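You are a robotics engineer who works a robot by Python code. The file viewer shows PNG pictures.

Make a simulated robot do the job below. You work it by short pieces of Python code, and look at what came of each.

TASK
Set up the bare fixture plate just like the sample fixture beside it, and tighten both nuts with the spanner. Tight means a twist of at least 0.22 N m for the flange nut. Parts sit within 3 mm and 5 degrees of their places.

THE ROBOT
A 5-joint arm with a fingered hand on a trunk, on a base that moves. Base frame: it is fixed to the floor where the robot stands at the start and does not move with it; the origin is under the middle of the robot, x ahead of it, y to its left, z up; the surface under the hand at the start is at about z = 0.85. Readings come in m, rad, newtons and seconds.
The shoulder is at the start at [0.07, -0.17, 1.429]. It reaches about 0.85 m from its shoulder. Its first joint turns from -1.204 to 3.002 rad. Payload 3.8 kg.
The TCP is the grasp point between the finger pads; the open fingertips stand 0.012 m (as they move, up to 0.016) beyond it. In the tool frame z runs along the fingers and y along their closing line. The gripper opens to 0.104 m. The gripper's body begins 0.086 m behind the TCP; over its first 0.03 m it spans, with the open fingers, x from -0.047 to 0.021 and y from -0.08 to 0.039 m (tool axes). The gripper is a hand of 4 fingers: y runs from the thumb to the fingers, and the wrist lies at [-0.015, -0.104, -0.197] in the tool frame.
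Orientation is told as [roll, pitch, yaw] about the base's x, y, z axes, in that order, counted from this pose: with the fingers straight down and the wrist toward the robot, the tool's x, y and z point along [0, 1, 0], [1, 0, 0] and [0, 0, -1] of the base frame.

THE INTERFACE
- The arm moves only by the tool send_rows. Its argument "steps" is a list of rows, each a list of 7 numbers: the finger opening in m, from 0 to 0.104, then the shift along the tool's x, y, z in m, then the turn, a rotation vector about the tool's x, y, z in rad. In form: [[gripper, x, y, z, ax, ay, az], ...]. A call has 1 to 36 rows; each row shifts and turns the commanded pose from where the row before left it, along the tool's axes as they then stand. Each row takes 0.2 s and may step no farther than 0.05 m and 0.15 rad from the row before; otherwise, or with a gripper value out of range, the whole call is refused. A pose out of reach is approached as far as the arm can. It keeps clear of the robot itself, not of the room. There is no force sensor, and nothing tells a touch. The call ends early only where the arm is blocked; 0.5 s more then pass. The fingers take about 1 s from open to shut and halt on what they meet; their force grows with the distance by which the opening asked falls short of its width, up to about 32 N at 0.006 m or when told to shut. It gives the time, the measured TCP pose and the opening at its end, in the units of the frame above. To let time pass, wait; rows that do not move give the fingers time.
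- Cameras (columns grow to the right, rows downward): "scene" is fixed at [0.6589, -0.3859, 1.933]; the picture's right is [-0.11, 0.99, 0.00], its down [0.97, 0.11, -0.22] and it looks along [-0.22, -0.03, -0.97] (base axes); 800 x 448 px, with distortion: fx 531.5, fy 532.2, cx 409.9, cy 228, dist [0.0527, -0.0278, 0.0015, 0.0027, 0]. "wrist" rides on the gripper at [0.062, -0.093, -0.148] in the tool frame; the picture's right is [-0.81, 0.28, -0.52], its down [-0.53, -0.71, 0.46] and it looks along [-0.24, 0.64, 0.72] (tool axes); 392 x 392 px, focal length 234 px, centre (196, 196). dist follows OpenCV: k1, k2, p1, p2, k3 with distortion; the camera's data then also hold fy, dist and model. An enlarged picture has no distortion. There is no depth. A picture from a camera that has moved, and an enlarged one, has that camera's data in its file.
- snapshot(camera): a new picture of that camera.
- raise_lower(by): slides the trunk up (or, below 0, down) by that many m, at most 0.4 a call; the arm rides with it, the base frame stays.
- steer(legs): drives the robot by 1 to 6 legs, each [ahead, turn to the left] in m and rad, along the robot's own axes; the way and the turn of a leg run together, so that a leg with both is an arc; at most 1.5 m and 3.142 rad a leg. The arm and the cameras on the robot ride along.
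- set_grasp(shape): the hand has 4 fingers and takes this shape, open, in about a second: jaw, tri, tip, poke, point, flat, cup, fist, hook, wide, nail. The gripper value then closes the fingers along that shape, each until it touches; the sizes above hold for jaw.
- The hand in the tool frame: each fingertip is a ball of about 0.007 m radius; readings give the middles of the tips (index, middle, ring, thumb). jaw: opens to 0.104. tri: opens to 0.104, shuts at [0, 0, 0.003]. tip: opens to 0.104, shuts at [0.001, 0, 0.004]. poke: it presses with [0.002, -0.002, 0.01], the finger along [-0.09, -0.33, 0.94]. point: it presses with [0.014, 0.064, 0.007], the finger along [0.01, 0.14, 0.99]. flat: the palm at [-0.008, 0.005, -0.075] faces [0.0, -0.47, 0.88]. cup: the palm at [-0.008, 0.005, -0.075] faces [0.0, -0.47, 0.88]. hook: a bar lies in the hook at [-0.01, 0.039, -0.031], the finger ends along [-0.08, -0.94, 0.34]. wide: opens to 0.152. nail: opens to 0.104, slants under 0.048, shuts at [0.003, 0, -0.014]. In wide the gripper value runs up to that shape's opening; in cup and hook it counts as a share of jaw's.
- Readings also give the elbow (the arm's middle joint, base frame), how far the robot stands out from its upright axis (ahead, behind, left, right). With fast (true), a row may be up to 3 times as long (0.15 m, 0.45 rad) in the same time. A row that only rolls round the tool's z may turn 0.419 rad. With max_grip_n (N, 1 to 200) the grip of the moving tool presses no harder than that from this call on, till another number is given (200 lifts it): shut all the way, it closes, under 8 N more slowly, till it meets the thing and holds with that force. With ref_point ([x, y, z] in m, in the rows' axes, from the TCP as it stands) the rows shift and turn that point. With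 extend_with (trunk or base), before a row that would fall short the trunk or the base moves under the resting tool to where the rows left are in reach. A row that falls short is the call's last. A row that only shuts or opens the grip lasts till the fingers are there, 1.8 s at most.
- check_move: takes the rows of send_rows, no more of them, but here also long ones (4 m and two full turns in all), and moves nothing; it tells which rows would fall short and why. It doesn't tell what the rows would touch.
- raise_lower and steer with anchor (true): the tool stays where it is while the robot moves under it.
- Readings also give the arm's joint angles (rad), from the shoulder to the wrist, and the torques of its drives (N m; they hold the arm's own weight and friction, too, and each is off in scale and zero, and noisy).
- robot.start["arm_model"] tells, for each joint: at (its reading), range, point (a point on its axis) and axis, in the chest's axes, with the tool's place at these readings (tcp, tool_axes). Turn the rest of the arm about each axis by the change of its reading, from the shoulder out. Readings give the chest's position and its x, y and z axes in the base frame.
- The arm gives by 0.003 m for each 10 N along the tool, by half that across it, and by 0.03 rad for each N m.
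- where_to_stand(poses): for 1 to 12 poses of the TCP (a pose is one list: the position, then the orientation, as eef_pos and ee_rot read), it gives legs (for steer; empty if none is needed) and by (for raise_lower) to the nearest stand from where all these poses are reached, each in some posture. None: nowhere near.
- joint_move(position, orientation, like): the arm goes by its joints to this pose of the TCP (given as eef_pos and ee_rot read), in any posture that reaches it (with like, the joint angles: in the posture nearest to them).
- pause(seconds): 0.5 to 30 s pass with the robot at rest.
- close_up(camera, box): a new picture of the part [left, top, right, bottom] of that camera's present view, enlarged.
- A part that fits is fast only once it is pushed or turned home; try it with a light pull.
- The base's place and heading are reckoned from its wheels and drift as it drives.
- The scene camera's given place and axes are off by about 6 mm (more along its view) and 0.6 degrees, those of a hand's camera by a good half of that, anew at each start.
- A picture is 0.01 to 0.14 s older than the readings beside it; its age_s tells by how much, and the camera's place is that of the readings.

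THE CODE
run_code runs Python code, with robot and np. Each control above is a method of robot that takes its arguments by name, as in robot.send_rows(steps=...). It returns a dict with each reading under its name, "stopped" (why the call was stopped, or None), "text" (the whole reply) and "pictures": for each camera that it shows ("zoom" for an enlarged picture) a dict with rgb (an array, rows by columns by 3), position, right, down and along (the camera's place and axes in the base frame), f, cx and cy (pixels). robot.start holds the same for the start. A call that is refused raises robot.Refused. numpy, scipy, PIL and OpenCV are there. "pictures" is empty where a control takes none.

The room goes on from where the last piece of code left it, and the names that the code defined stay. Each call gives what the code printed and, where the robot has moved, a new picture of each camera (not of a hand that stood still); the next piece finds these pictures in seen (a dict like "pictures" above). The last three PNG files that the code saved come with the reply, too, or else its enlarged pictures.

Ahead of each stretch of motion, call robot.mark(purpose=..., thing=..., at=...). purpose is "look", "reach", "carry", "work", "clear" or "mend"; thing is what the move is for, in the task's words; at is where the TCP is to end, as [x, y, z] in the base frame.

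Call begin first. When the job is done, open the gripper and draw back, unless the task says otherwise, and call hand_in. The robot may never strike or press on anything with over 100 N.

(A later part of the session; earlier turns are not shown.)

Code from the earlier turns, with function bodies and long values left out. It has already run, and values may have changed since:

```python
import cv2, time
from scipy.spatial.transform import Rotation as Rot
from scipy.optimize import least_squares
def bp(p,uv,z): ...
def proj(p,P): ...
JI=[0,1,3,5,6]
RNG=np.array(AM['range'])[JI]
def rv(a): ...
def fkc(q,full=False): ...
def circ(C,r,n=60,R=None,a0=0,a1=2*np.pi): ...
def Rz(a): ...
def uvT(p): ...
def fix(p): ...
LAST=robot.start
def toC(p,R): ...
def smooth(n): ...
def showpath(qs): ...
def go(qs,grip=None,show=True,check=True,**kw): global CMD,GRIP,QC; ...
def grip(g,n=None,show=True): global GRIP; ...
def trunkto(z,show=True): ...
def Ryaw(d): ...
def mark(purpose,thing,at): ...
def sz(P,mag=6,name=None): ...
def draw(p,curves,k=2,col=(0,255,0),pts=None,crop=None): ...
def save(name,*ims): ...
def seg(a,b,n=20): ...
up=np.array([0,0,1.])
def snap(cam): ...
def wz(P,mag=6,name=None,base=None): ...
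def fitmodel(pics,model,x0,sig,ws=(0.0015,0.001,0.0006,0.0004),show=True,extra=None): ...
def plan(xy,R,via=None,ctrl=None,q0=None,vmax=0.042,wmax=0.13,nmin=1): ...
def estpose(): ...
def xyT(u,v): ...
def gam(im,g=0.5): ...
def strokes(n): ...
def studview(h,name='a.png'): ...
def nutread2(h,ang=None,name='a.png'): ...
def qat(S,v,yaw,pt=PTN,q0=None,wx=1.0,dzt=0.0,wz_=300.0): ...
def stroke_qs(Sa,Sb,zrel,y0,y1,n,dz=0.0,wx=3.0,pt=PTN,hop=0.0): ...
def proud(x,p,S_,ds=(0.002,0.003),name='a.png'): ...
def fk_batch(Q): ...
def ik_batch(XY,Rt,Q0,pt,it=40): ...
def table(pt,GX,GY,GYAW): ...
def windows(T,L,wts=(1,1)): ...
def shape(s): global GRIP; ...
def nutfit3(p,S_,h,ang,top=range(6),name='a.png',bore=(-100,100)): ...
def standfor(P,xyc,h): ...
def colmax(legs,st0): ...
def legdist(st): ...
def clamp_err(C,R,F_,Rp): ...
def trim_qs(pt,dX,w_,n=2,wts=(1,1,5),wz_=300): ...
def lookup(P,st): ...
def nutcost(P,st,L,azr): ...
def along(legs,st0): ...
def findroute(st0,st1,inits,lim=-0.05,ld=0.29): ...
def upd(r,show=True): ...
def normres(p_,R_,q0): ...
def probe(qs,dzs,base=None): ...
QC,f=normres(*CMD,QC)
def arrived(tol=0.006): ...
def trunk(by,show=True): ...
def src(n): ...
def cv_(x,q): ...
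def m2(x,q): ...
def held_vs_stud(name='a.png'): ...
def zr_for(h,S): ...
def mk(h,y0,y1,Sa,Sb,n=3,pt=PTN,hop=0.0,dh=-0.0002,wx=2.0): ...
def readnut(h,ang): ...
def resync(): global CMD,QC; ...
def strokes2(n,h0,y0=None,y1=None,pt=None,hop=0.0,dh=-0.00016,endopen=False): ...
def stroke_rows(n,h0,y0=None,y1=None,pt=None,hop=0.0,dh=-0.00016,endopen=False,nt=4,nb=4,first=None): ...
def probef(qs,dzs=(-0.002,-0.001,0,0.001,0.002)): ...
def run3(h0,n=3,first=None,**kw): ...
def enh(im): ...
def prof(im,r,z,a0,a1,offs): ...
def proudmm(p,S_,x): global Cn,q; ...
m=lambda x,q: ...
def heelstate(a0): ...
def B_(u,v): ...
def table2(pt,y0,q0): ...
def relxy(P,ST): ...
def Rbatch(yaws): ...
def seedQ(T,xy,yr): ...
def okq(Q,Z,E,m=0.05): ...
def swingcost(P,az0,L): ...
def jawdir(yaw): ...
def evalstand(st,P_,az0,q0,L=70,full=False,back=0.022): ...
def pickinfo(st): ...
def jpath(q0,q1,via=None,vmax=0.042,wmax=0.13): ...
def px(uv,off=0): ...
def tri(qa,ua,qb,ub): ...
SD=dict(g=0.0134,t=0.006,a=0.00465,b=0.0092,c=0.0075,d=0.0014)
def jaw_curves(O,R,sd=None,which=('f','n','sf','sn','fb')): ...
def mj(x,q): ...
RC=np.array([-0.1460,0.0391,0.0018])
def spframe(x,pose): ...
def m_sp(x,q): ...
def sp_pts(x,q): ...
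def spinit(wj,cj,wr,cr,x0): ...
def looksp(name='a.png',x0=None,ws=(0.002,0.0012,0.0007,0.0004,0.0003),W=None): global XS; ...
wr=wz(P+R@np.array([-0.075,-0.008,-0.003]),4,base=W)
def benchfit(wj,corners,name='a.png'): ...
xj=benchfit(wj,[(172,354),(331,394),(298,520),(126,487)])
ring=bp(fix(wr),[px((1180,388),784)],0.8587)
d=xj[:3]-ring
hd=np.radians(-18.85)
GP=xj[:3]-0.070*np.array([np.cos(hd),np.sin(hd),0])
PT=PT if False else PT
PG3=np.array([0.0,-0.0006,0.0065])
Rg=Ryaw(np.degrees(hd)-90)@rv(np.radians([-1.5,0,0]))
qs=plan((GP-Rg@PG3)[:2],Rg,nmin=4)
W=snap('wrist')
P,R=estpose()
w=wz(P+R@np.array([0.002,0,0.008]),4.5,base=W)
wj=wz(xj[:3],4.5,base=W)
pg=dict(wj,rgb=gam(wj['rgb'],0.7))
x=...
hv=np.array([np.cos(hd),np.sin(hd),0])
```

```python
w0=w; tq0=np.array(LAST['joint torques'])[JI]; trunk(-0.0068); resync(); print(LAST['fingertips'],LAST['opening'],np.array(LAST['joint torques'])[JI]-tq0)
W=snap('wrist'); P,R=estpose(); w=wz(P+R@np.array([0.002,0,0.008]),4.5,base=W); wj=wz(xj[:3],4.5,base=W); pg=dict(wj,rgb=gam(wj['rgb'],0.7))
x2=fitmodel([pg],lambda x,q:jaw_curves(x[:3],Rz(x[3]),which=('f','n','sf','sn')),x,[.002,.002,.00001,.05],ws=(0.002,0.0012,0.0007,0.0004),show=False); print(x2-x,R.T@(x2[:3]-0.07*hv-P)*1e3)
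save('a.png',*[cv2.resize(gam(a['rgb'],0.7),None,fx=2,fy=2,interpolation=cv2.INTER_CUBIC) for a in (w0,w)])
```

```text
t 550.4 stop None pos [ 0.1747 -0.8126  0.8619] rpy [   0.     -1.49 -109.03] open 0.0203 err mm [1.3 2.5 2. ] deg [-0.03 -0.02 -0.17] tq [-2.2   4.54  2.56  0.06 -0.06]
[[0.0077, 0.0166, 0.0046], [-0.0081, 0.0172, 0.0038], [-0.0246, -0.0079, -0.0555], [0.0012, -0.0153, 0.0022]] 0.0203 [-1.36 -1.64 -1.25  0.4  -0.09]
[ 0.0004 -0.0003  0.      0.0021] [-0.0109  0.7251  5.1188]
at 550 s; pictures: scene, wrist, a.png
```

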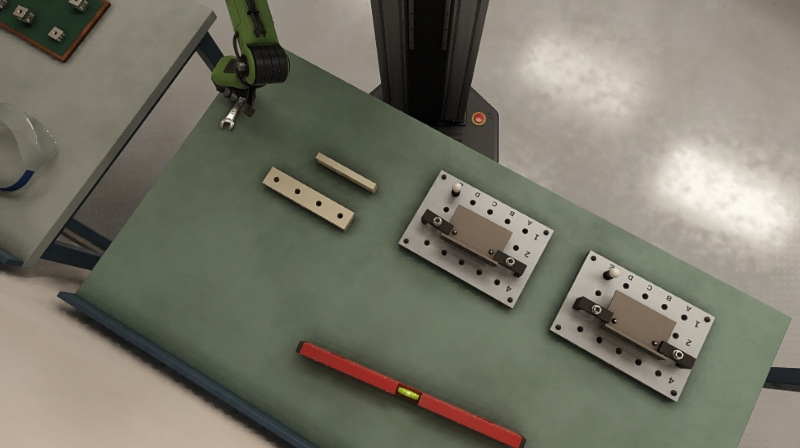

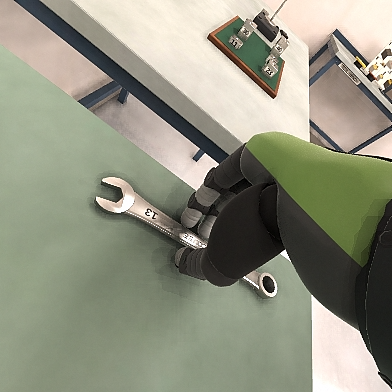

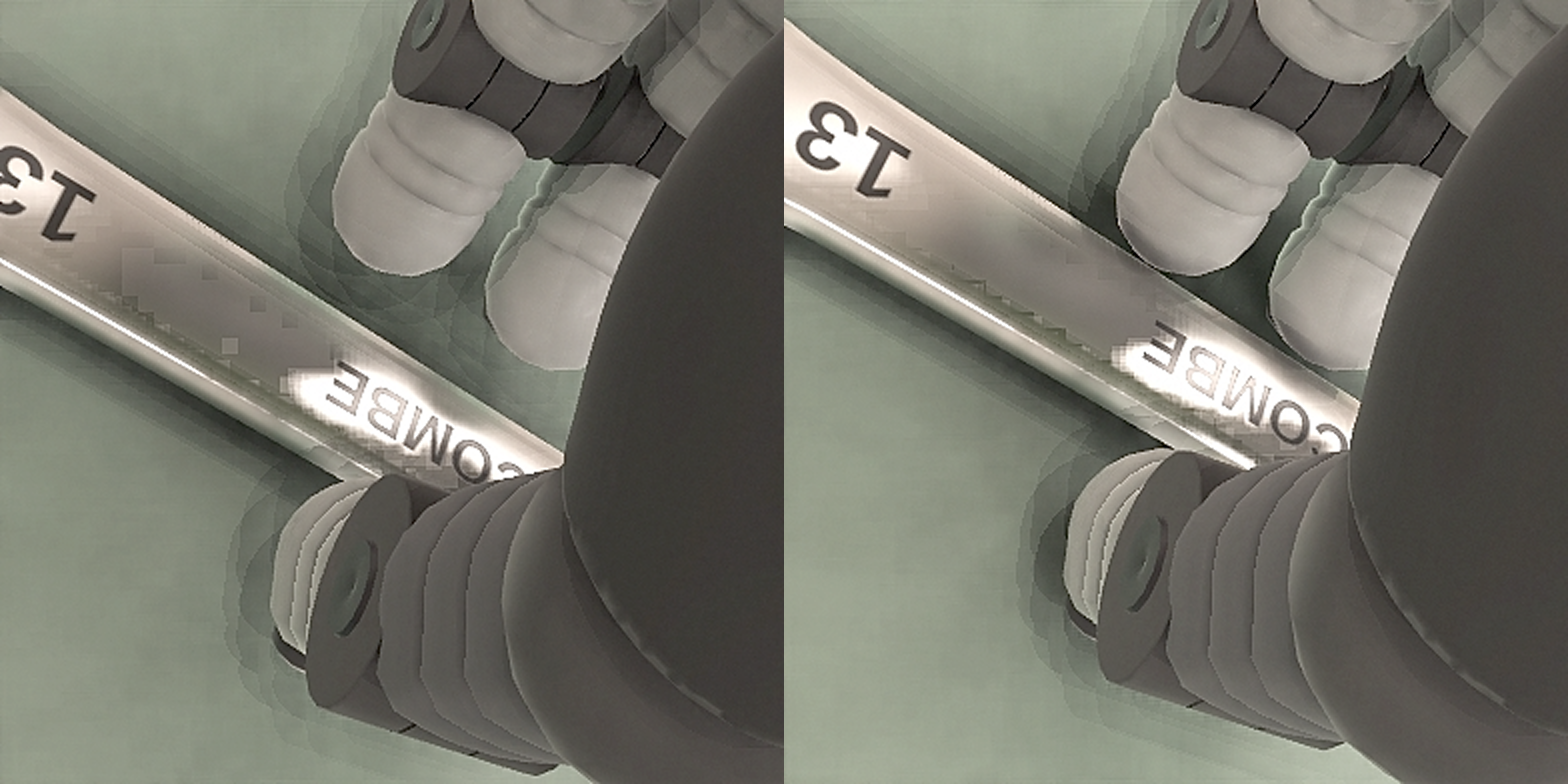

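```python
r=grip(0,6); r=trunk(0.008); resync(); print(r['opening'],r['fingertips'])
W=snap('wrist'); P,R=estpose(); w=wz(P+R@np.array([0.002,0,0.008]),4.5,base=W); wj=wz(P+R@np.array([0.07,0,0.007]),4.5,base=W); wr=wz(P+R@np.array([-0.08,0,0.004]),7,base=W)
save('a.png',*[cv2.resize(gam(a['rgb'],0.7),None,fx=2,fy=2,interpolation=cv2.INTER_CUBIC) for a in (wj,wr)]); save('b.png',cv2.resize(gam(w['rgb'],0.7),None,fx=2,fy=2,interpolation=cv2.INTER_CUBIC))
```

```text
t 551.7 stop None pos [ 0.1745 -0.8115  0.8631] rpy [   0.11   -1.49 -109.03] open 0.0049 err mm [1.1 3.5 3.1] deg [-0.07 -0.13 -0.17] tq [-2.32  5.53  1.52 -0.21 -0.04]
   tips [[0.0082, 0.0096, 0.0046], [-0.0084, 0.0086, 0.0039], [-0.0252, -0.0081, -0.0588], [-0.0002, -0.0119, 0.0027]]
t 552.5 stop None pos [ 0.1731 -0.8155  0.8682] rpy [   0.11   -1.72 -109.09] open 0.0027 err mm [-0.3 -0.5  0.2] deg [-0.28 -0.05 -0.22] tq [-1.28  6.97  4.36 -0.53  0.09]
0.0027 [[0.0087, 0.0055, 0.0027], [-0.0095, 0.0049, 0.002], [-0.0253, -0.0051, -0.0639], [0.0001, -0.005, 0.0017]]
at 553 s; pictures: scene, wrist, a.png, b.png
```

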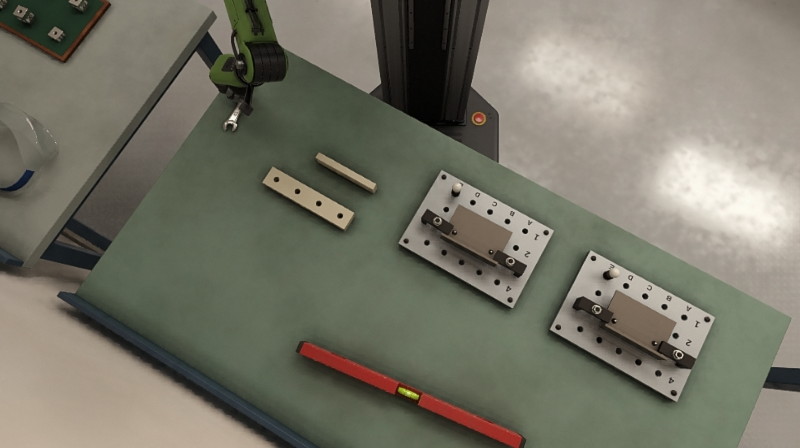

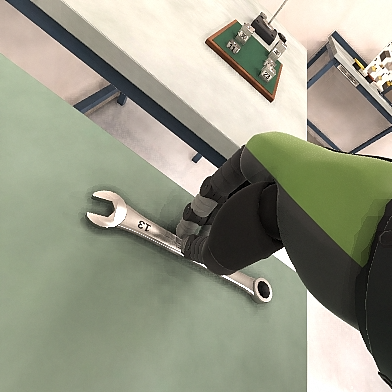

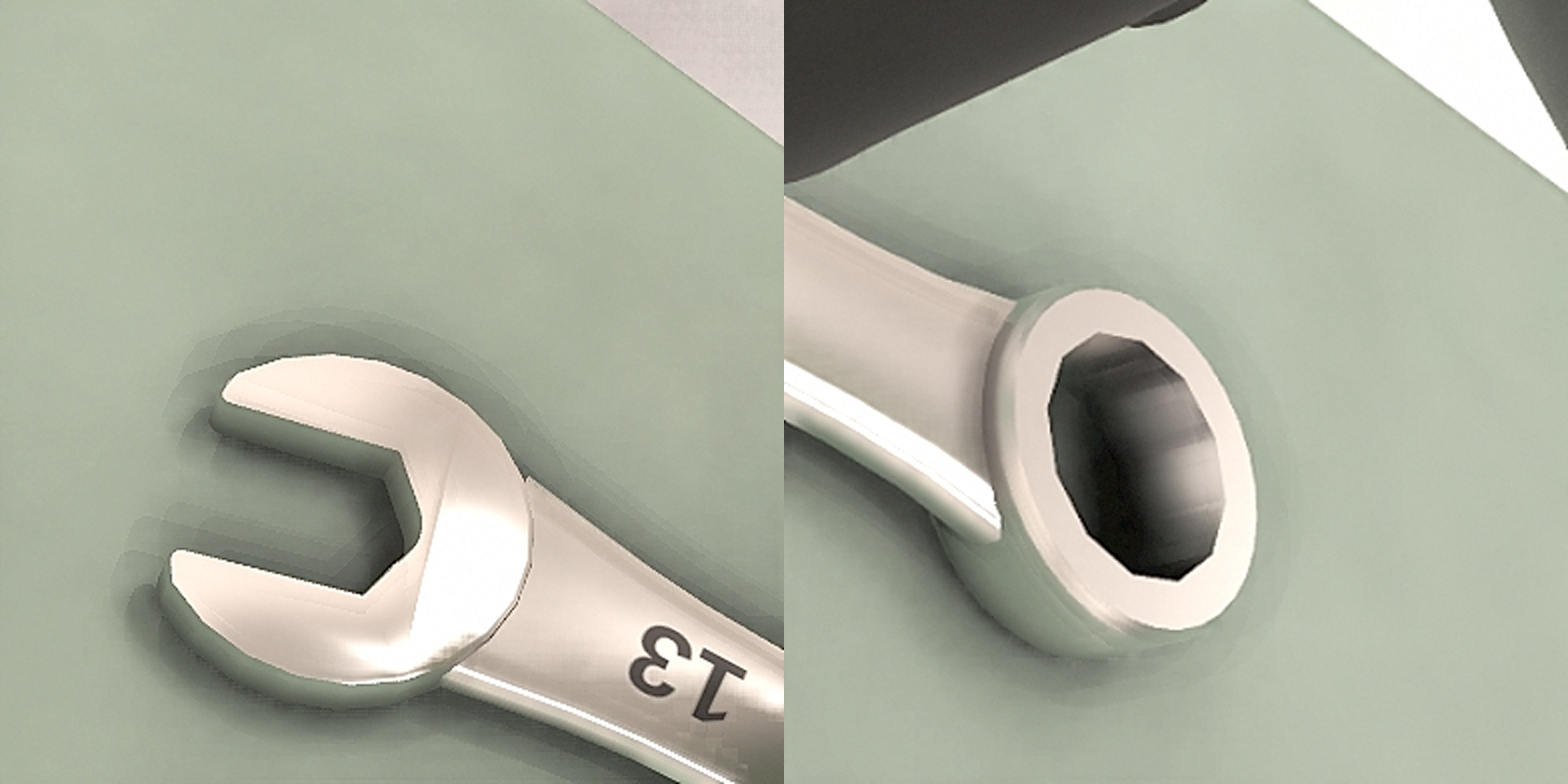

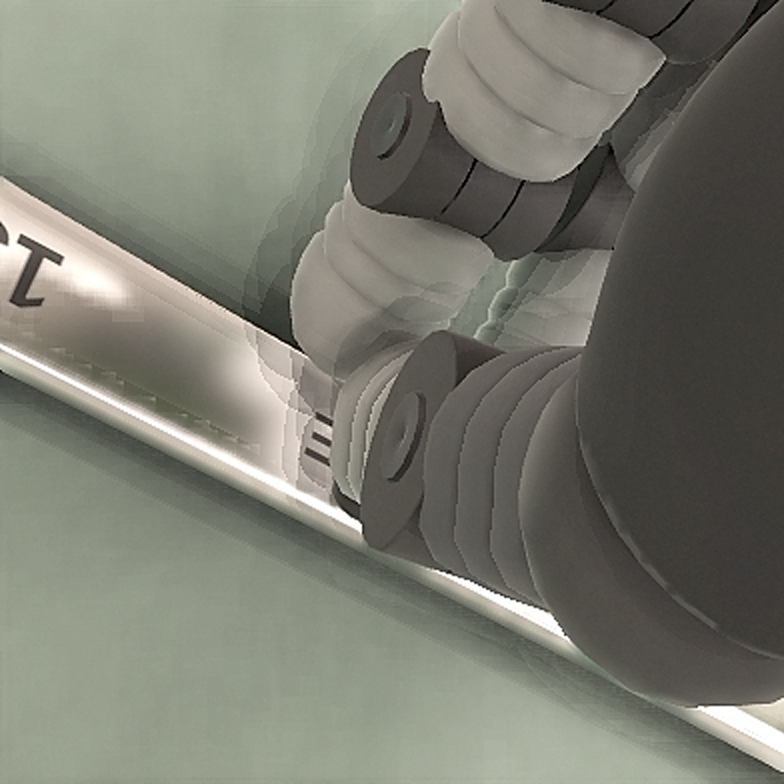

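```python
sb=sz([0.36,-0.62,0.86],4.5); save('a.png',cv2.resize(gam(sb['rgb'],0.8),None,fx=2,fy=2,interpolation=cv2.INTER_CUBIC))
```

```text
at 553 s; pictures: a.png
```

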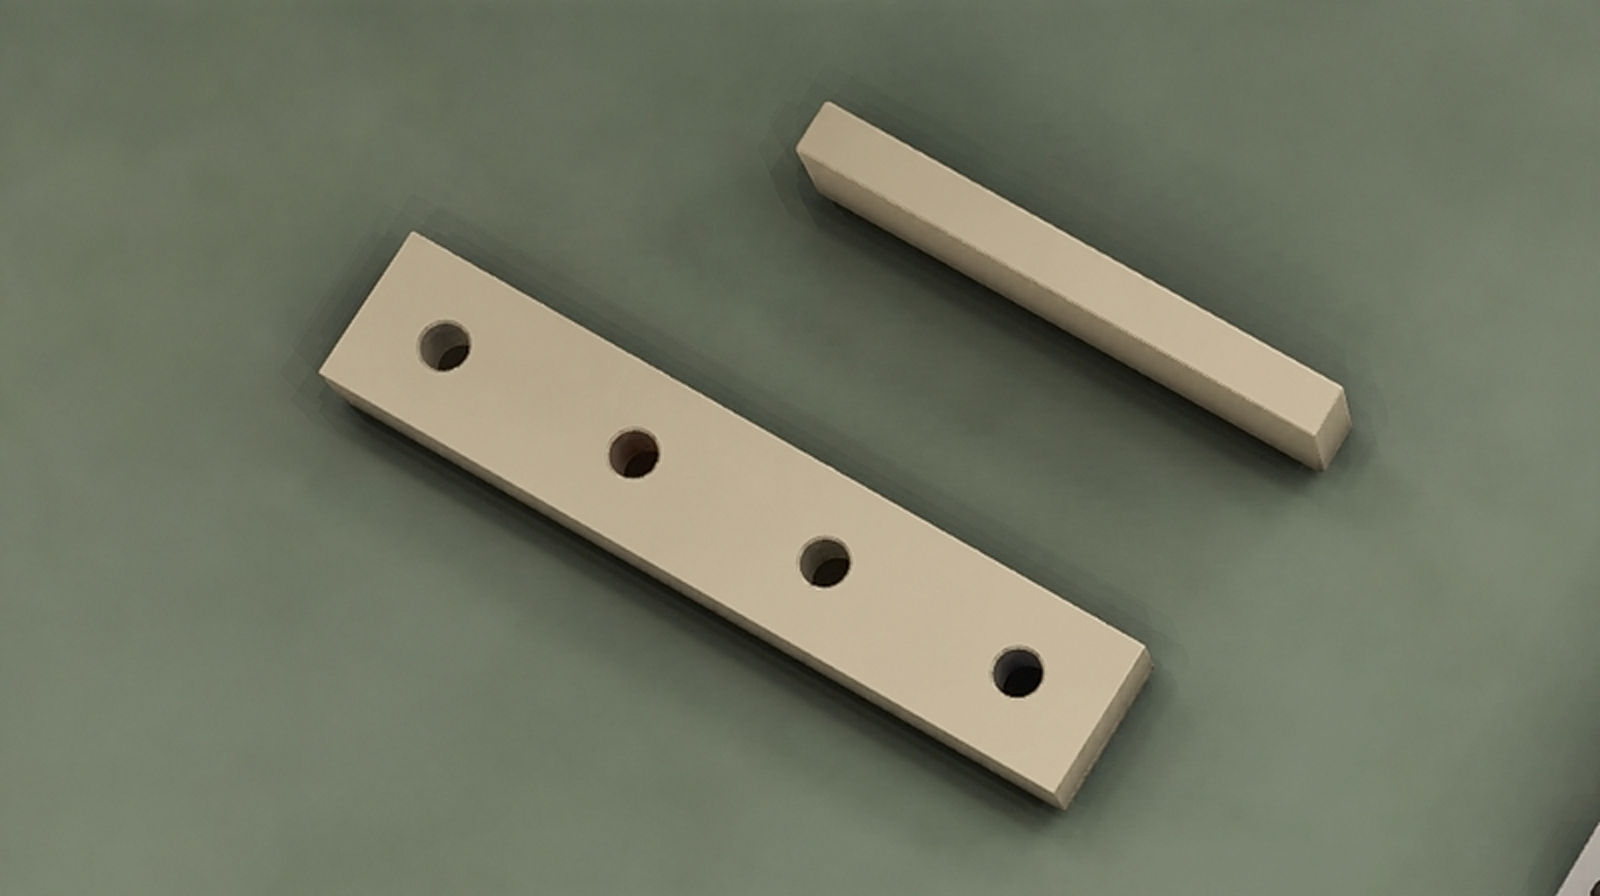

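```python
q=fix(sb)
def vert(top,bot):
    b=bp(q,[px(bot)],0.850); s=least_squares(lambda h:proj(q,b+h[0]*up)-px(top),[0.02]); return b,s.x[0],s.fun.round(1)
print(vert((1054,794),(1066,809)),vert((1146,646),(1154,664)),vert((319,372),(350,403))); print(vert((1313,435),(1324,470)),vert((1342,386),(1351,421)),vert((797,150),(818,190)))
for nm,cs,h in (('rack',[(413,232),(1146,646),(1054,794),(319,372)],0.016),('bar',[(829,101),(1342,386),(1313,435),(797,150)],0.030)):
    c=bp(q,[px(a) for a in cs],0.85+h); print(nm,c[:,:2].round(3).tolist(),[uvT(a).round(3).tolist() for a in c])
xj=benchfit(wj,[(228,402),(401,451),(362,596),(180,550)]); ring=bp(fix(wr),[px((1138,457),784)],0.8587); d=xj[:3]-ring
print(xj[:3],np.degrees(xj[3]),ring,np.linalg.norm(d[:2]),np.degrees(np.arctan2(d[1],d[0])),uvT(xj),uvT(ring))
```

```text
(array([ 0.4356, -0.5474,  0.85  ]), np.float64(0.01727808582179628), array([ 1.1, -0.7])) (array([ 0.3992, -0.5321,  0.85  ]), np.float64(0.016808050899689776), array([-0.,  0.])) (array([ 0.3584, -0.7288,  0.85  ]), np.float64(0.024944364398700267), array([ 0.7, -0.6]))
(array([ 0.3484, -0.4991,  0.85  ]), np.float64(0.028484290210373728), array([ 0.8, -0.2])) (array([ 0.3358, -0.4944,  0.85  ]), np.float64(0.027396607135845755), array([ 0.3, -0.1])) (array([ 0.2937, -0.6275,  0.85  ]), np.float64(0.02723382787062395), array([ 0., -0.]))
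rack [[0.32, -0.716], [0.399, -0.532], [0.436, -0.548], [0.356, -0.732]] [[-0.528, 0.251], [-0.328, 0.249], [-0.328, 0.289], [-0.528, 0.29]]
bar [[0.282, -0.621], [0.337, -0.494], [0.349, -0.499], [0.295, -0.627]] [[-0.457, 0.178], [-0.318, 0.177], [-0.318, 0.19], [-0.457, 0.191]]
[ 0.2422 -0.8299  0.8555] -1.5030310782976544 [ 0.0967 -0.7864  0.8587] 0.15180773143291115 -16.660138503059667 [-0.6636  0.2246] [-0.6819  0.0739]
at 553 s; pictures: none, as the robot has not moved
```

```python
hd=np.radians(-16.6); hv=np.array([np.cos(hd),np.sin(hd),0]); GP=xj[:3]-0.070*hv
PGN=np.array([0.0030,-0.0014,-0.0115]); Rn_=Ryaw(np.degrees(hd)-90)@rv(np.radians([-1.0,0,0]))
qsA=plan((GP-Rn_@PGN)[:2],Rn_,nmin=2); showpath(qsA); qN=qsA[-1]
au=np.arctan2(0.9164,0.4003); print(np.degrees(au))
JR=np.r_[xyT(-0.517,0.270),0]
for yaw in (np.degrees(au)-90,):
    Rr=Ryaw(yaw)@rv(np.radians([-1.0,6.0,0])); print('tool x',Rr[:,0].round(3))
    PJN=PGN+[0.070,0,0]
    for via in (None,xyT(-0.65,0.22),xyT(-0.63,0.20)):
        try:
            qsB=plan((JR-Rr@PJN)[:2],Rr,q0=qN,via=via); print(via,len(qsB),[round(fkc(q_)[0][2],3) for q_ in [qN]+qsB],qsB[-1].round(2))
        except Exception as e: print(via,e)
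```

```text
[ 0.173 -0.813  0.872] [  -0.    -1.2 -107.7] [-0.65  0.64  2.15 -1.86  2.27]
   [ 0.172 -0.811  0.876] [  -0.    -1.  -106.6] [-0.67  0.65  2.18 -1.86  2.26]
66.40342926253018
tool x [0.397 0.912 0.105]
None no IK at s=0.81 e=0.0035 q=[-0.8839  1.21    2.3007 -1.144   1.8831]
[ 0.2434 -0.8156] no IK at s=0.73 e=0.0031 q=[-0.9494  1.2868  2.2922 -1.1884  2.0674]
[ 0.233  -0.7893] no IK at s=0.73 e=0.0035 q=[-0.9852  1.3552  2.4078 -1.2964  2.1439]
at 553 s; pictures: none, as the robot has not moved
```

```python
def sik(Xc,Rc,pt,q0,wz_=300.0,wt=(1,1,5)):
    """chest-frame point Xc held by tool point pt, orientation as near Rc as five joints allow"""
    def f(q):
        p_,R_=fkc(q); d=p_+R_@pt-Xc; return np.r_[d[:2]*500,d[2]*wz_,Rot.from_matrix(Rc.T@R_).as_rotvec()*wt]
    s=least_squares(f,np.clip(q0,RNG[:,0]+0.031,RNG[:,1]-0.031),bounds=(RNG[:,0]+0.03,RNG[:,1]-0.03),xtol=1e-11,ftol=1e-11,max_nfev=400)
    return s.x,np.degrees(s.fun[3:]/wt),s.fun[:3]/[500,500,wz_]*1e3
for yaw,uvj in ((-23.6,(-0.517,0.270)),):
    Rr=Ryaw(yaw)@rv(np.radians([-1.0,6.0,0])); Xc,Rc=toC(np.r_[xyT(*uvj),0],Rr); q_=np.array([-0.88,1.21,2.2,-1.14,1.88])
    for z in np.arange(-0.58,-0.36,0.02):
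        Xc[2]=z; q_,w_,d_=sik(Xc,Rc,PJN,q_); print(round(z,2),q_.round(2),w_.round(1),d_.round(1))
```

```text
-0.58 [-0.53  0.57  1.66 -0.55  0.98] [-1.2 -0.5  0. ] [-0.  0. -0.]
-0.56 [-0.57  0.62  1.75 -0.6   1.03] [-1.3 -0.5  0. ] [-0.  0. -0.]
-0.54 [-0.6   0.67  1.82 -0.64  1.09] [-1.4 -0.4  0. ] [-0.  0. -0.]
-0.52 [-0.64  0.73  1.9  -0.69  1.15] [-1.5 -0.3  0. ] [-0.  0. -0.]
-0.5 [-0.68  0.8   1.96 -0.73  1.23] [-1.5 -0.2  0. ] [-0.  0.  0.]
-0.48 [-0.72  0.89  2.03 -0.76  1.32] [-1.4 -0.1  0. ] [-0.  0.  0.]
-0.46 [-0.76  0.99  2.09 -0.8   1.43] [-1.   0.1  0. ] [-0. -0.  0.]
-0.44 [-0.82  1.14  2.15 -0.83  1.58] [-0.2  0.1 -0. ] [-0. -0.  0.]
-0.42 [-0.92  1.37  2.22 -0.88  1.81] [ 1.5 -1.5  0. ] [ 0.  0. -0.]
-0.4 [-0.96  1.52  2.33 -1.1   1.91] [-0.4 -8.2  0.2] [ 0.  0. -0.]
-0.38 [-0.94  1.56  2.43 -1.28  1.89] [ -3.6 -13.1   0.4] [ 0.  0. -0.]
at 553 s; pictures: none, as the robot has not moved
```

```python
mark('mend','spanner',[0.205,-0.805,0.843])
trunk(0.008); shape('nail'); resync()
qsA=plan((GP-Rn_@PGN)[:2],Rn_,nmin=4); print(probef(qsA)); go(qsA,0.024,max_grip_n=20); resync()
trunkto(0.8450); resync(); print(LAST['fingertips'],LAST['opening'])
W=snap('wrist'); P,R=estpose(); w=wz(P+R@np.array([0.003,0,-0.009]),5,base=W); wj=wz(xj[:3],4.5,base=W); pg=dict(wj,rgb=gam(wj['rgb'],0.7))
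x=fitmodel([pg],lambda x,q:jaw_curves(x[:3],Rz(x[3]),which=('f','n','sf','sn')),xj,[.002,.002,.00001,.05],ws=(0.002,0.0012,0.0007,0.0004),show=False)
print('jaw',x,'grip point in tool',R.T@(x[:3]-0.07*hv-P)*1e3)
save('a.png',draw(dict(w,rgb=gam(w['rgb'],0.7)),[seg(x[:3]-0.04*hv,x[:3]-0.1*hv,20)]),draw(pg,jaw_curves(x[:3],Rz(x[3]))))
```

```text
t 553.4 stop None pos [ 0.1735 -0.816   0.8752] rpy [   0.06   -1.49 -109.09] open 0.0 err mm [-0.4 -1.  -0.9] deg [-0.04 -0.07 -0.22] tq [-1.01  6.28  4.36 -0.53  0.09]
t 554.4 stop None pos [ 0.1736 -0.8159  0.8753] rpy [   0.06   -1.49 -109.09] open 0.0949 err mm [-0.3 -0.9 -0.8] deg [-0.04 -0.07 -0.22] tq [-1.29  6.61  4.14 -0.4   0.08]
['-2:ok', '-1:ok', '0:ok', '1:ok', '2:ok']
t 557.5 stop None pos [ 0.1718 -0.8097  0.8836] rpy [  -0.23   -0.86 -106.63] open 0.0222 err mm [0.  0.9 0.1] deg [ 0.2   0.18 -0.03] tq [-1.26  6.06  4.11 -0.43  0.07]
t 558.6 stop None pos [ 0.1709 -0.8108  0.8459] rpy [  -0.17   -0.92 -106.63] open 0.0245 err mm [-0.9 -0.6  0.9] deg [ 0.13  0.12 -0.03] tq [-1.4   6.01  3.84 -0.31  0.03]
[[0.0026, 0.0194, -0.0141], [-0.0099, -0.0047, -0.0472], [-0.0248, -0.0071, -0.0557], [0.0018, -0.0214, -0.0139]] 0.0245
jaw [ 0.2417 -0.831   0.8555 -0.0237] grip point in tool [  2.561   -0.6602 -10.1712]
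at 559 s; pictures: scene, wrist, a.png
```

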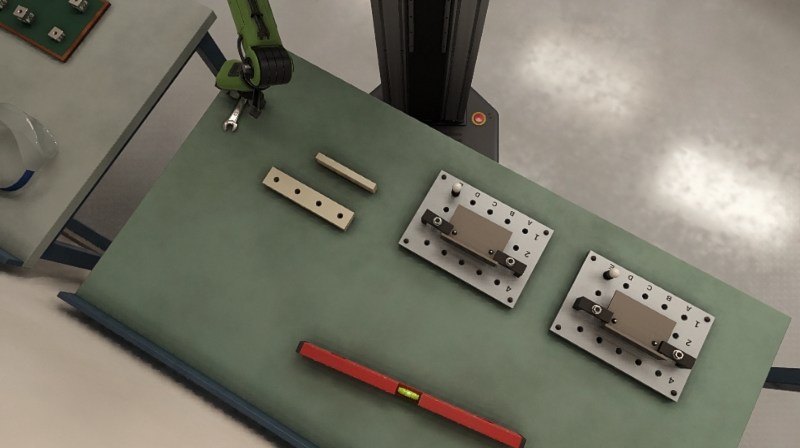

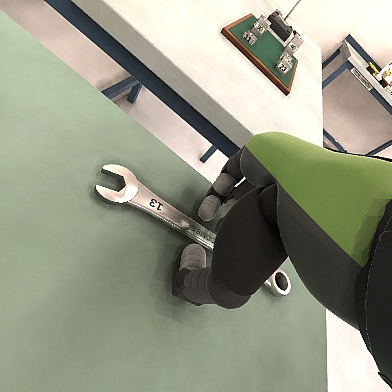

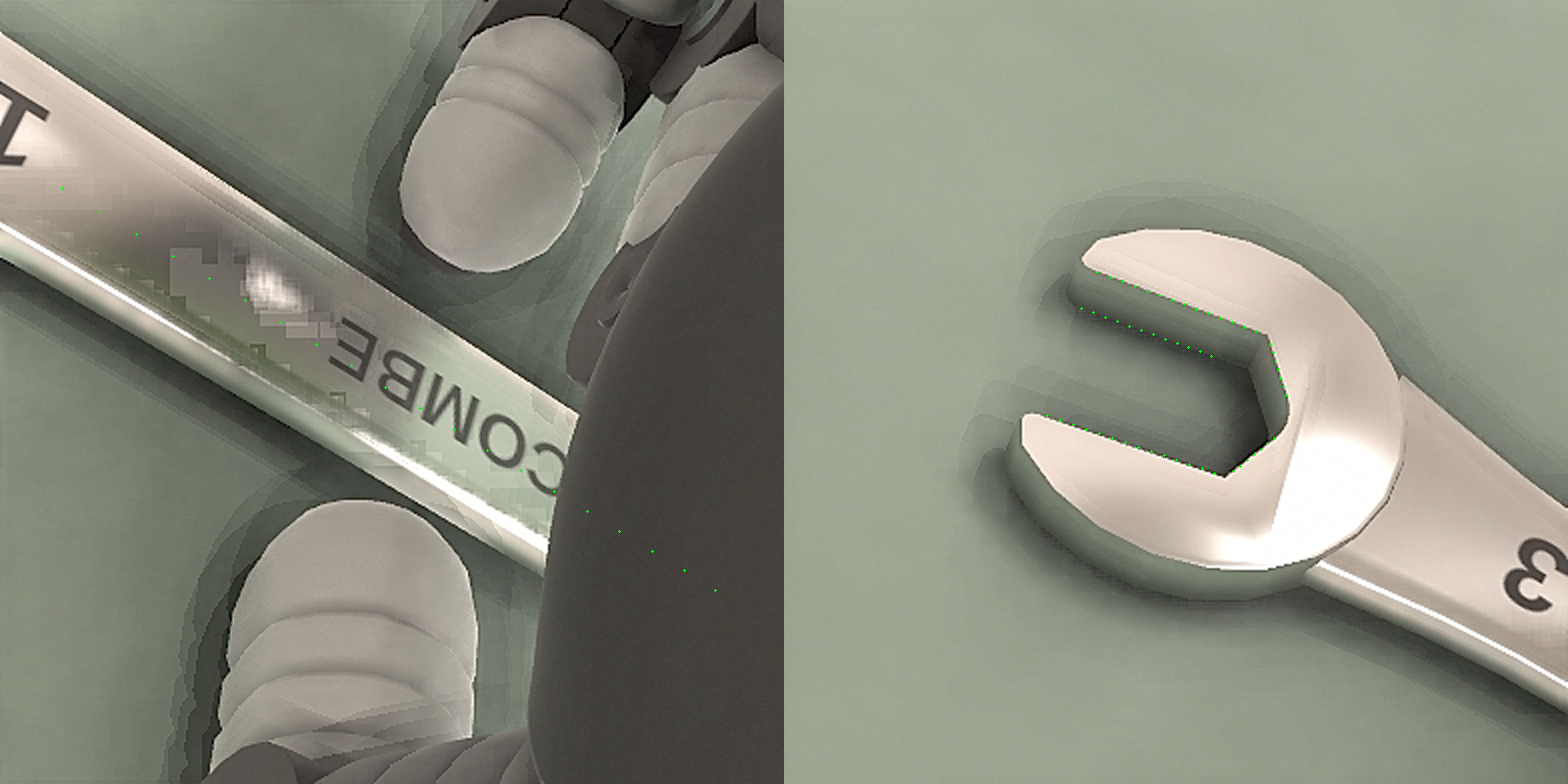

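```python
trunk(-0.0034); resync(); print(LAST['fingertips'])
r=grip(0,5); r=trunk(0.010); resync(); print(r['opening'],r['fingertips'])
W=snap('wrist'); P,R=estpose(); w=wz(P+R@np.array([0.003,0,-0.009]),5,base=W); wj=wz(P+R@np.array([0.072,0,-0.012]),4.5,base=W); wr=wz(P+R@np.array([-0.078,0,-0.014]),7,base=W)
save('a.png',*[cv2.resize(gam(a['rgb'],0.7),None,fx=2,fy=2,interpolation=cv2.INTER_CUBIC) for a in (wj,wr)]); save('b.png',cv2.resize(gam(w['rgb'],0.7),None,fx=2,fy=2,interpolation=cv2.INTER_CUBIC))
```

```text
t 559.1 stop None pos [ 0.1719 -0.8116  0.8412] rpy [  -0.23   -0.86 -106.68] open 0.0248 err mm [-0.4 -0.5 -0.5] deg [ 0.05  0.15 -0.05] tq [-1.26  5.08  3.59 -0.05 -0.01]
[[0.0026, 0.0194, -0.0141], [-0.0099, -0.0047, -0.0472], [-0.0248, -0.0071, -0.0557], [0.0018, -0.0214, -0.0139]]
t 559.8 stop None pos [ 0.172  -0.8116  0.841 ] rpy [  -0.23   -0.86 -106.68] open 0.0149 err mm [-0.3 -0.5 -0.7] deg [ 0.05  0.15 -0.05] tq [-1.48  5.72  4.02 -0.03  0.03]
   tips [[0.0034, 0.0133, -0.0137], [-0.0099, -0.0047, -0.0472], [-0.0248, -0.0071, -0.0557], [0.0024, -0.0146, -0.0155]]
t 560.8 stop None pos [ 0.1714 -0.8115  0.8511] rpy [  -0.11   -1.03 -106.63] open 0.0087 err mm [-1.  -0.4 -0.6] deg [-0.14  0.09  0.01] tq [-1.54  7.01  4.49 -0.55  0.08]
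0.0087 [[0.003, 0.0102, -0.0139], [-0.0091, -0.0041, -0.0526], [-0.0243, -0.0073, -0.061], [0.0022, -0.0129, -0.0148]]
at 561 s; pictures: scene, wrist, a.png, b.png
```

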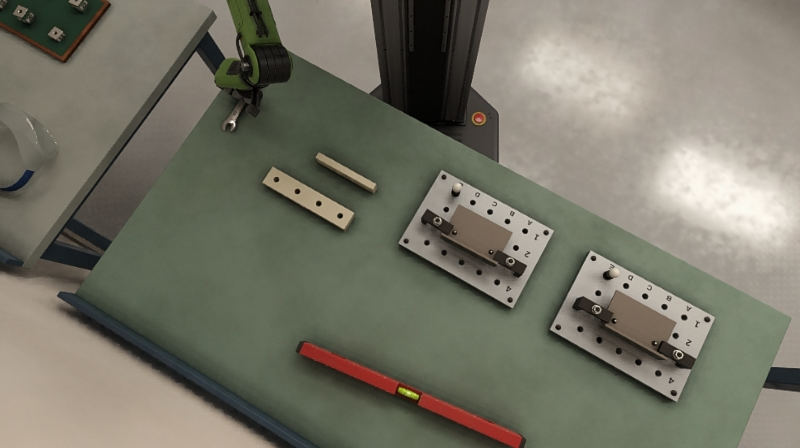

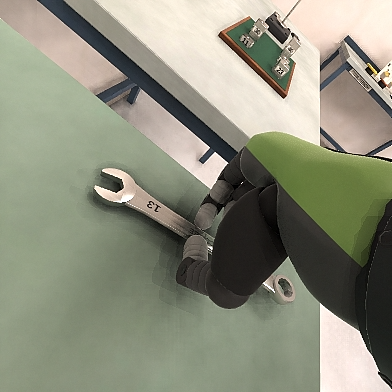

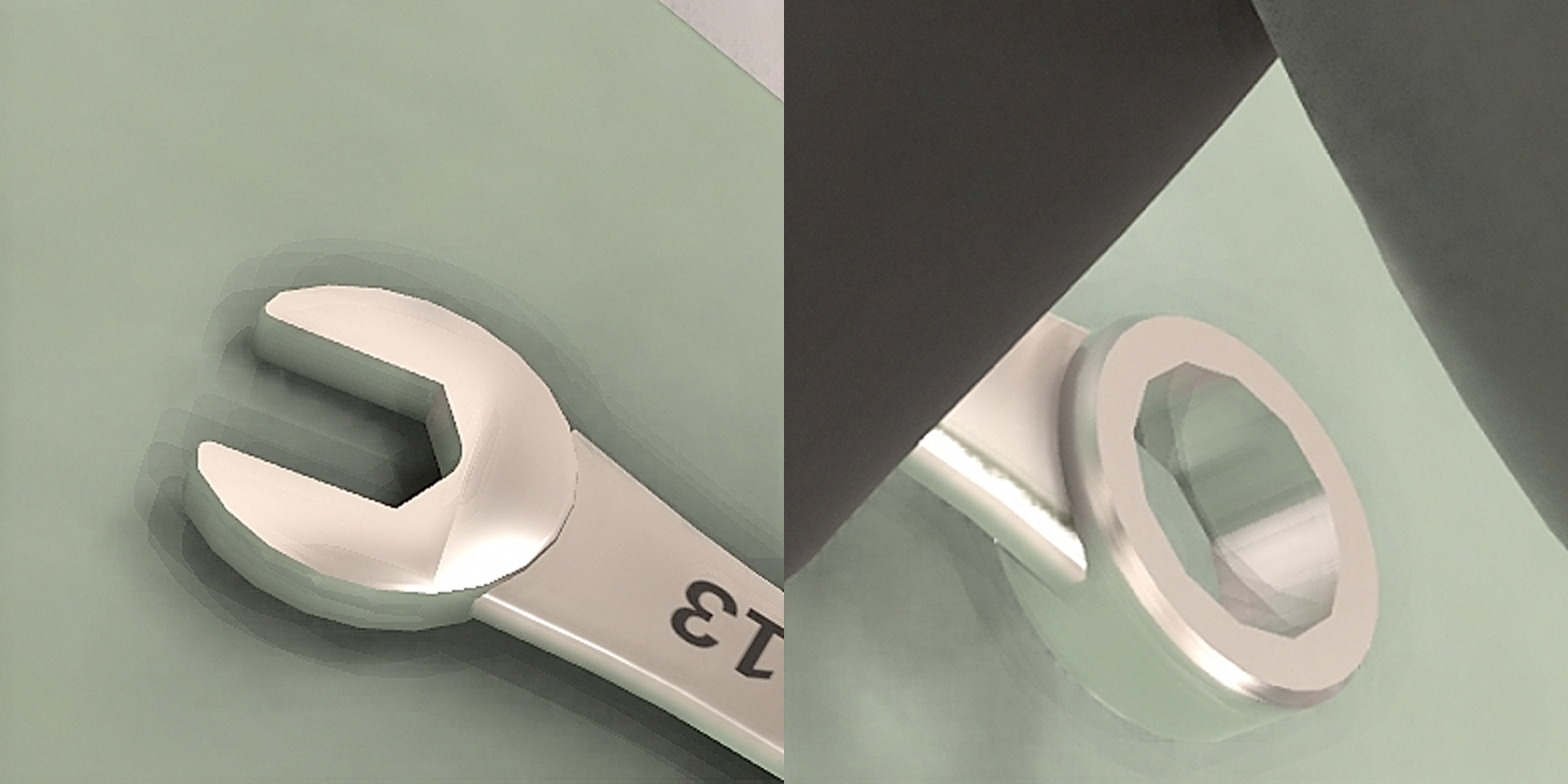

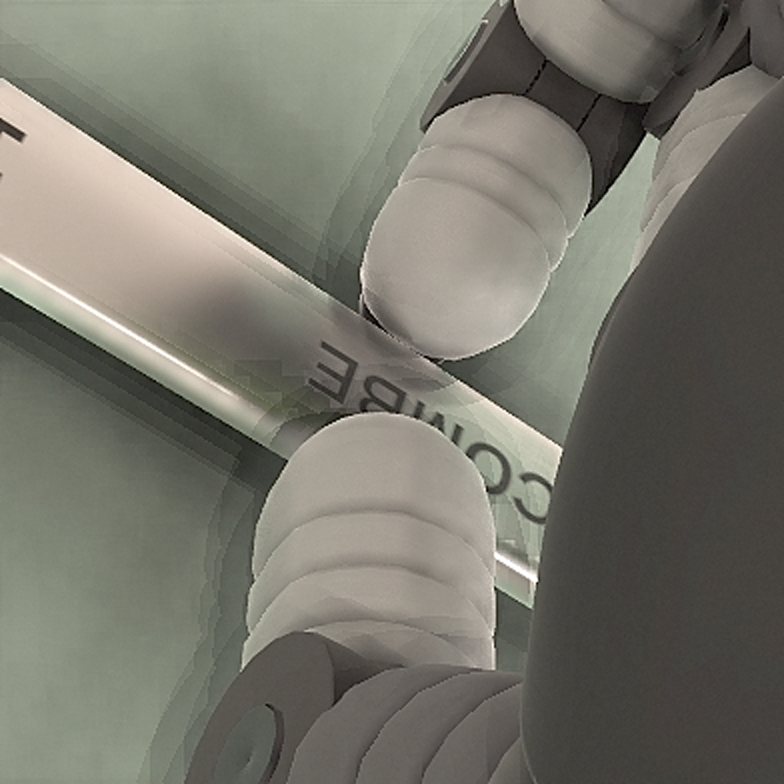

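```python
XS=spinit(wj,[(268,317),(443,384),(397,507),(208,441)],wr,(1238-784,500),np.array([0.072,0,-0.005,0.1,0,0]))
x,wj,wr=looksp(ws=(0.0005,0.0003))
```

```text
[-0.  -0.3  0.2 -0.  -0.6  0.6  0.4 -0.3  0.  -0.1  1. ]
jaw in tool [73.   0.6 -5.6] deg [ 6.1 -4.4  3.4] at pinch [  3.3  -3.3 -11.2] world [ 0.2417 -0.8325  0.857 ]
at 561 s; pictures: a.png
```

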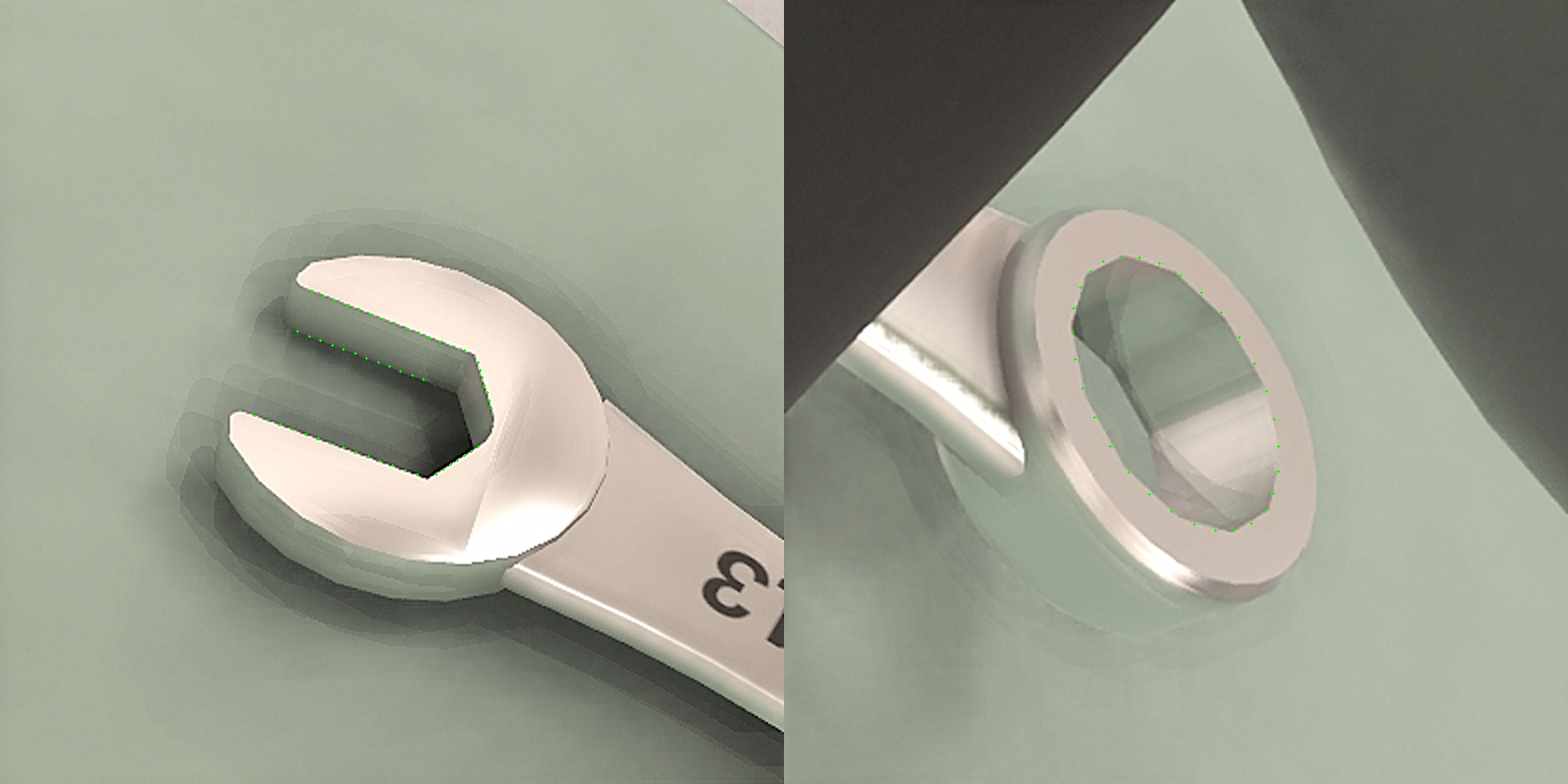

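```python
r=trunk(0.015); resync(); print(r['opening'],r['fingertips']); XS0=XS.copy()
W=snap('wrist'); P,R=estpose(); O,Rs=spframe(XS,(P,R)); wj=wz(O,4,base=W); wr=wz(O+Rs@RC,6,base=W)
save('a.png',draw(dict(wj,rgb=gam(wj['rgb'],0.7)),jaw_curves(O,Rs)),draw(dict(wr,rgb=gam(wr['rgb'],0.7)),[circ(O+Rs@RC,0.0074,30,Rs)]))
```

```text
t 561.6 stop None pos [ 0.1712 -0.8116  0.8656] rpy [  -0.17   -1.15 -106.63] open 0.0086 err mm [-0.9 -0.6 -1.2] deg [-0.24  0.18  0.01] tq [-1.74  7.13  4.46 -0.57  0.09]
0.0086 [[0.0036, 0.0108, -0.0135], [-0.0084, -0.0028, -0.0569], [-0.0246, -0.0048, -0.0642], [0.0022, -0.0129, -0.0148]]
at 562 s; pictures: scene, wrist, a.png
```

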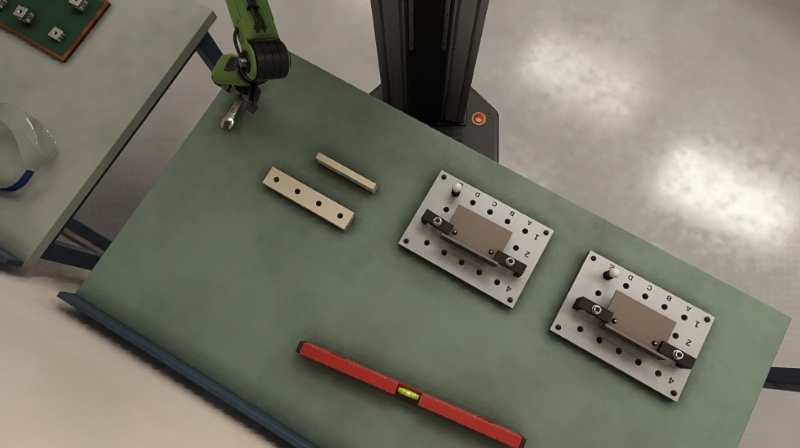

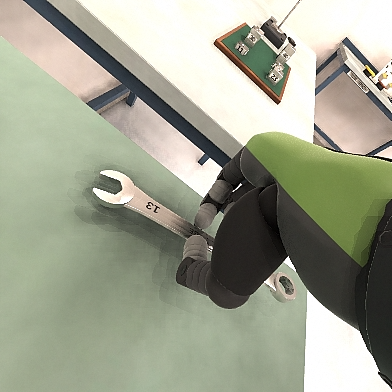

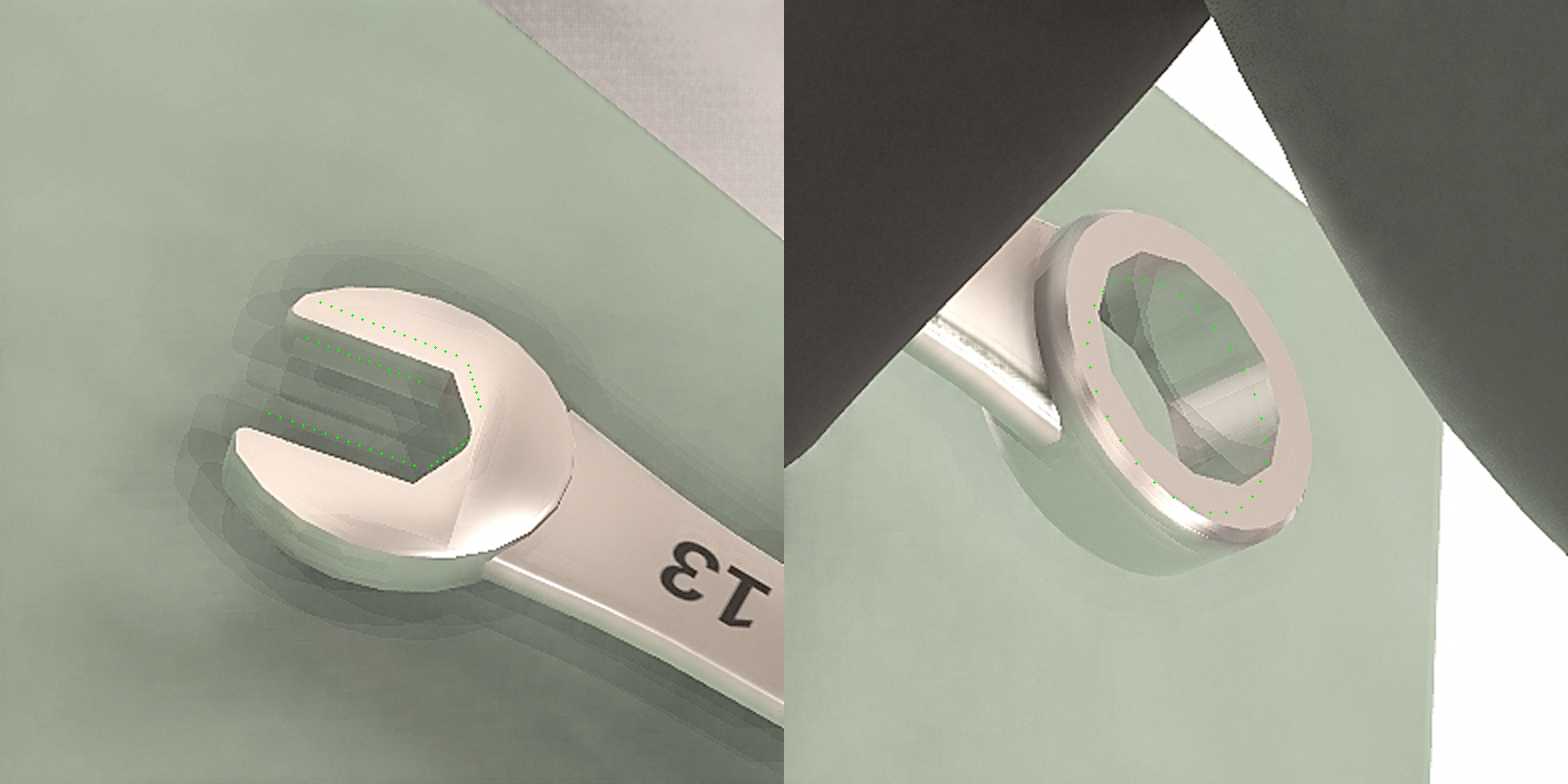

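```python
x,wj,wr=looksp(ws=(0.002,0.0012,0.0007,0.0004,0.0003))
Rsp=rv(XS[3:])   # spanner (handle axes) in the tool frame
def spath(q0,pt,X1c,R1c,n,zmid=0.0,wz_=30.0,rs=1.0):
    P0,R0=fkc(q0); X0=P0+R0@pt; w_=Rot.from_matrix(R1c@R0.T).as_rotvec(); out=[]; q_=q0; info=[]
    for s_ in smooth(n):
        Xs=X0+(X1c-X0)*s_+up*zmid*4*s_*(1-s_); q_,e_,d_=sik(Xs,rv(w_*s_)@R0,pt,q_,wz_=wz_ if s_<1 else 300.); out.append(q_); info.append(np.r_[e_[:2],d_[2]])
    return out,np.array(info)
PGS=np.array([0.003,-0.002,-0.0095])
for tilt in ((-6,12),(-4,9)):
    Rr=Ryaw(-23.6)@rv(np.radians([tilt[0],tilt[1],-XS[5]*57.3])); Xc,Rc=toC(np.r_[xyT(-0.517,0.270),0],Rr); q_=np.array([-0.7,0.9,2.0,-0.8,1.3])
    for z in np.arange(-0.52,-0.38,0.02):
        Xc[2]=z; q_,w_,d_=sik(Xc,Rc,XS[:3],q_); print(tilt,round(z,2),q_.round(2),w_.round(1))
print(fkc(QC)[0]+fkc(QC)[1]@XS[:3])
```

```text
jaw in tool [73.1 -0.7 -4.7] deg [ 6.9 -5.2  2.4] at pinch [  3.3  -3.3 -11.2] world [ 0.2422 -0.8311  0.8708]
(-6, 12) -0.52 [-0.67  0.77  1.83 -0.47  1.23] [ 1.4  0.3 -0. ]
(-6, 12) -0.5 [-0.72  0.86  1.9  -0.52  1.32] [ 2.3  0.3 -0. ]
(-6, 12) -0.48 [-0.76  0.96  1.97 -0.56  1.42] [ 3.4  0.1 -0. ]
(-6, 12) -0.46 [-0.82  1.09  2.04 -0.62  1.55] [ 5.  -0.7 -0. ]
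(-6, 12) -0.44 [-0.9   1.28  2.13 -0.71  1.73] [ 7.1 -3.5  0.1]
(-6, 12) -0.42 [-0.94  1.45  2.26 -0.96  1.82] [  6.1 -11.4   0.2]
(-6, 12) -0.4 [-0.93  1.51  2.37 -1.17  1.83] [  3.3 -17.3   0.4]
(-6, 12) -0.38 [-0.92  1.54  2.46 -1.32  1.82] [  0.6 -21.4   0.5]
(-4, 9) -0.52 [-0.67  0.77  1.87 -0.56  1.2 ] [ 0.1  0.  -0. ]
(-4, 9) -0.5 [-0.71  0.86  1.94 -0.6   1.28] [ 0.6  0.1 -0. ]
(-4, 9) -0.48 [-0.75  0.95  2.01 -0.65  1.39] [ 1.4  0.  -0. ]
(-4, 9) -0.46 [-0.81  1.08  2.07 -0.69  1.52] [ 2.5 -0.4 -0. ]
(-4, 9) -0.44 [-0.88  1.26  2.15 -0.76  1.69] [ 4.3 -2.   0. ]
(-4, 9) -0.42 [-0.94  1.45  2.26 -0.96  1.83] [ 4.1 -8.4  0.2]
(-4, 9) -0.4 [-0.94  1.52  2.37 -1.16  1.84] [  1.4 -14.4   0.3]
(-4, 9) -0.38 [-0.92  1.55  2.46 -1.32  1.82] [ -1.4 -18.6   0.5]
[ 0.2329 -0.4229 -0.491 ]
at 562 s; pictures: a.png
```

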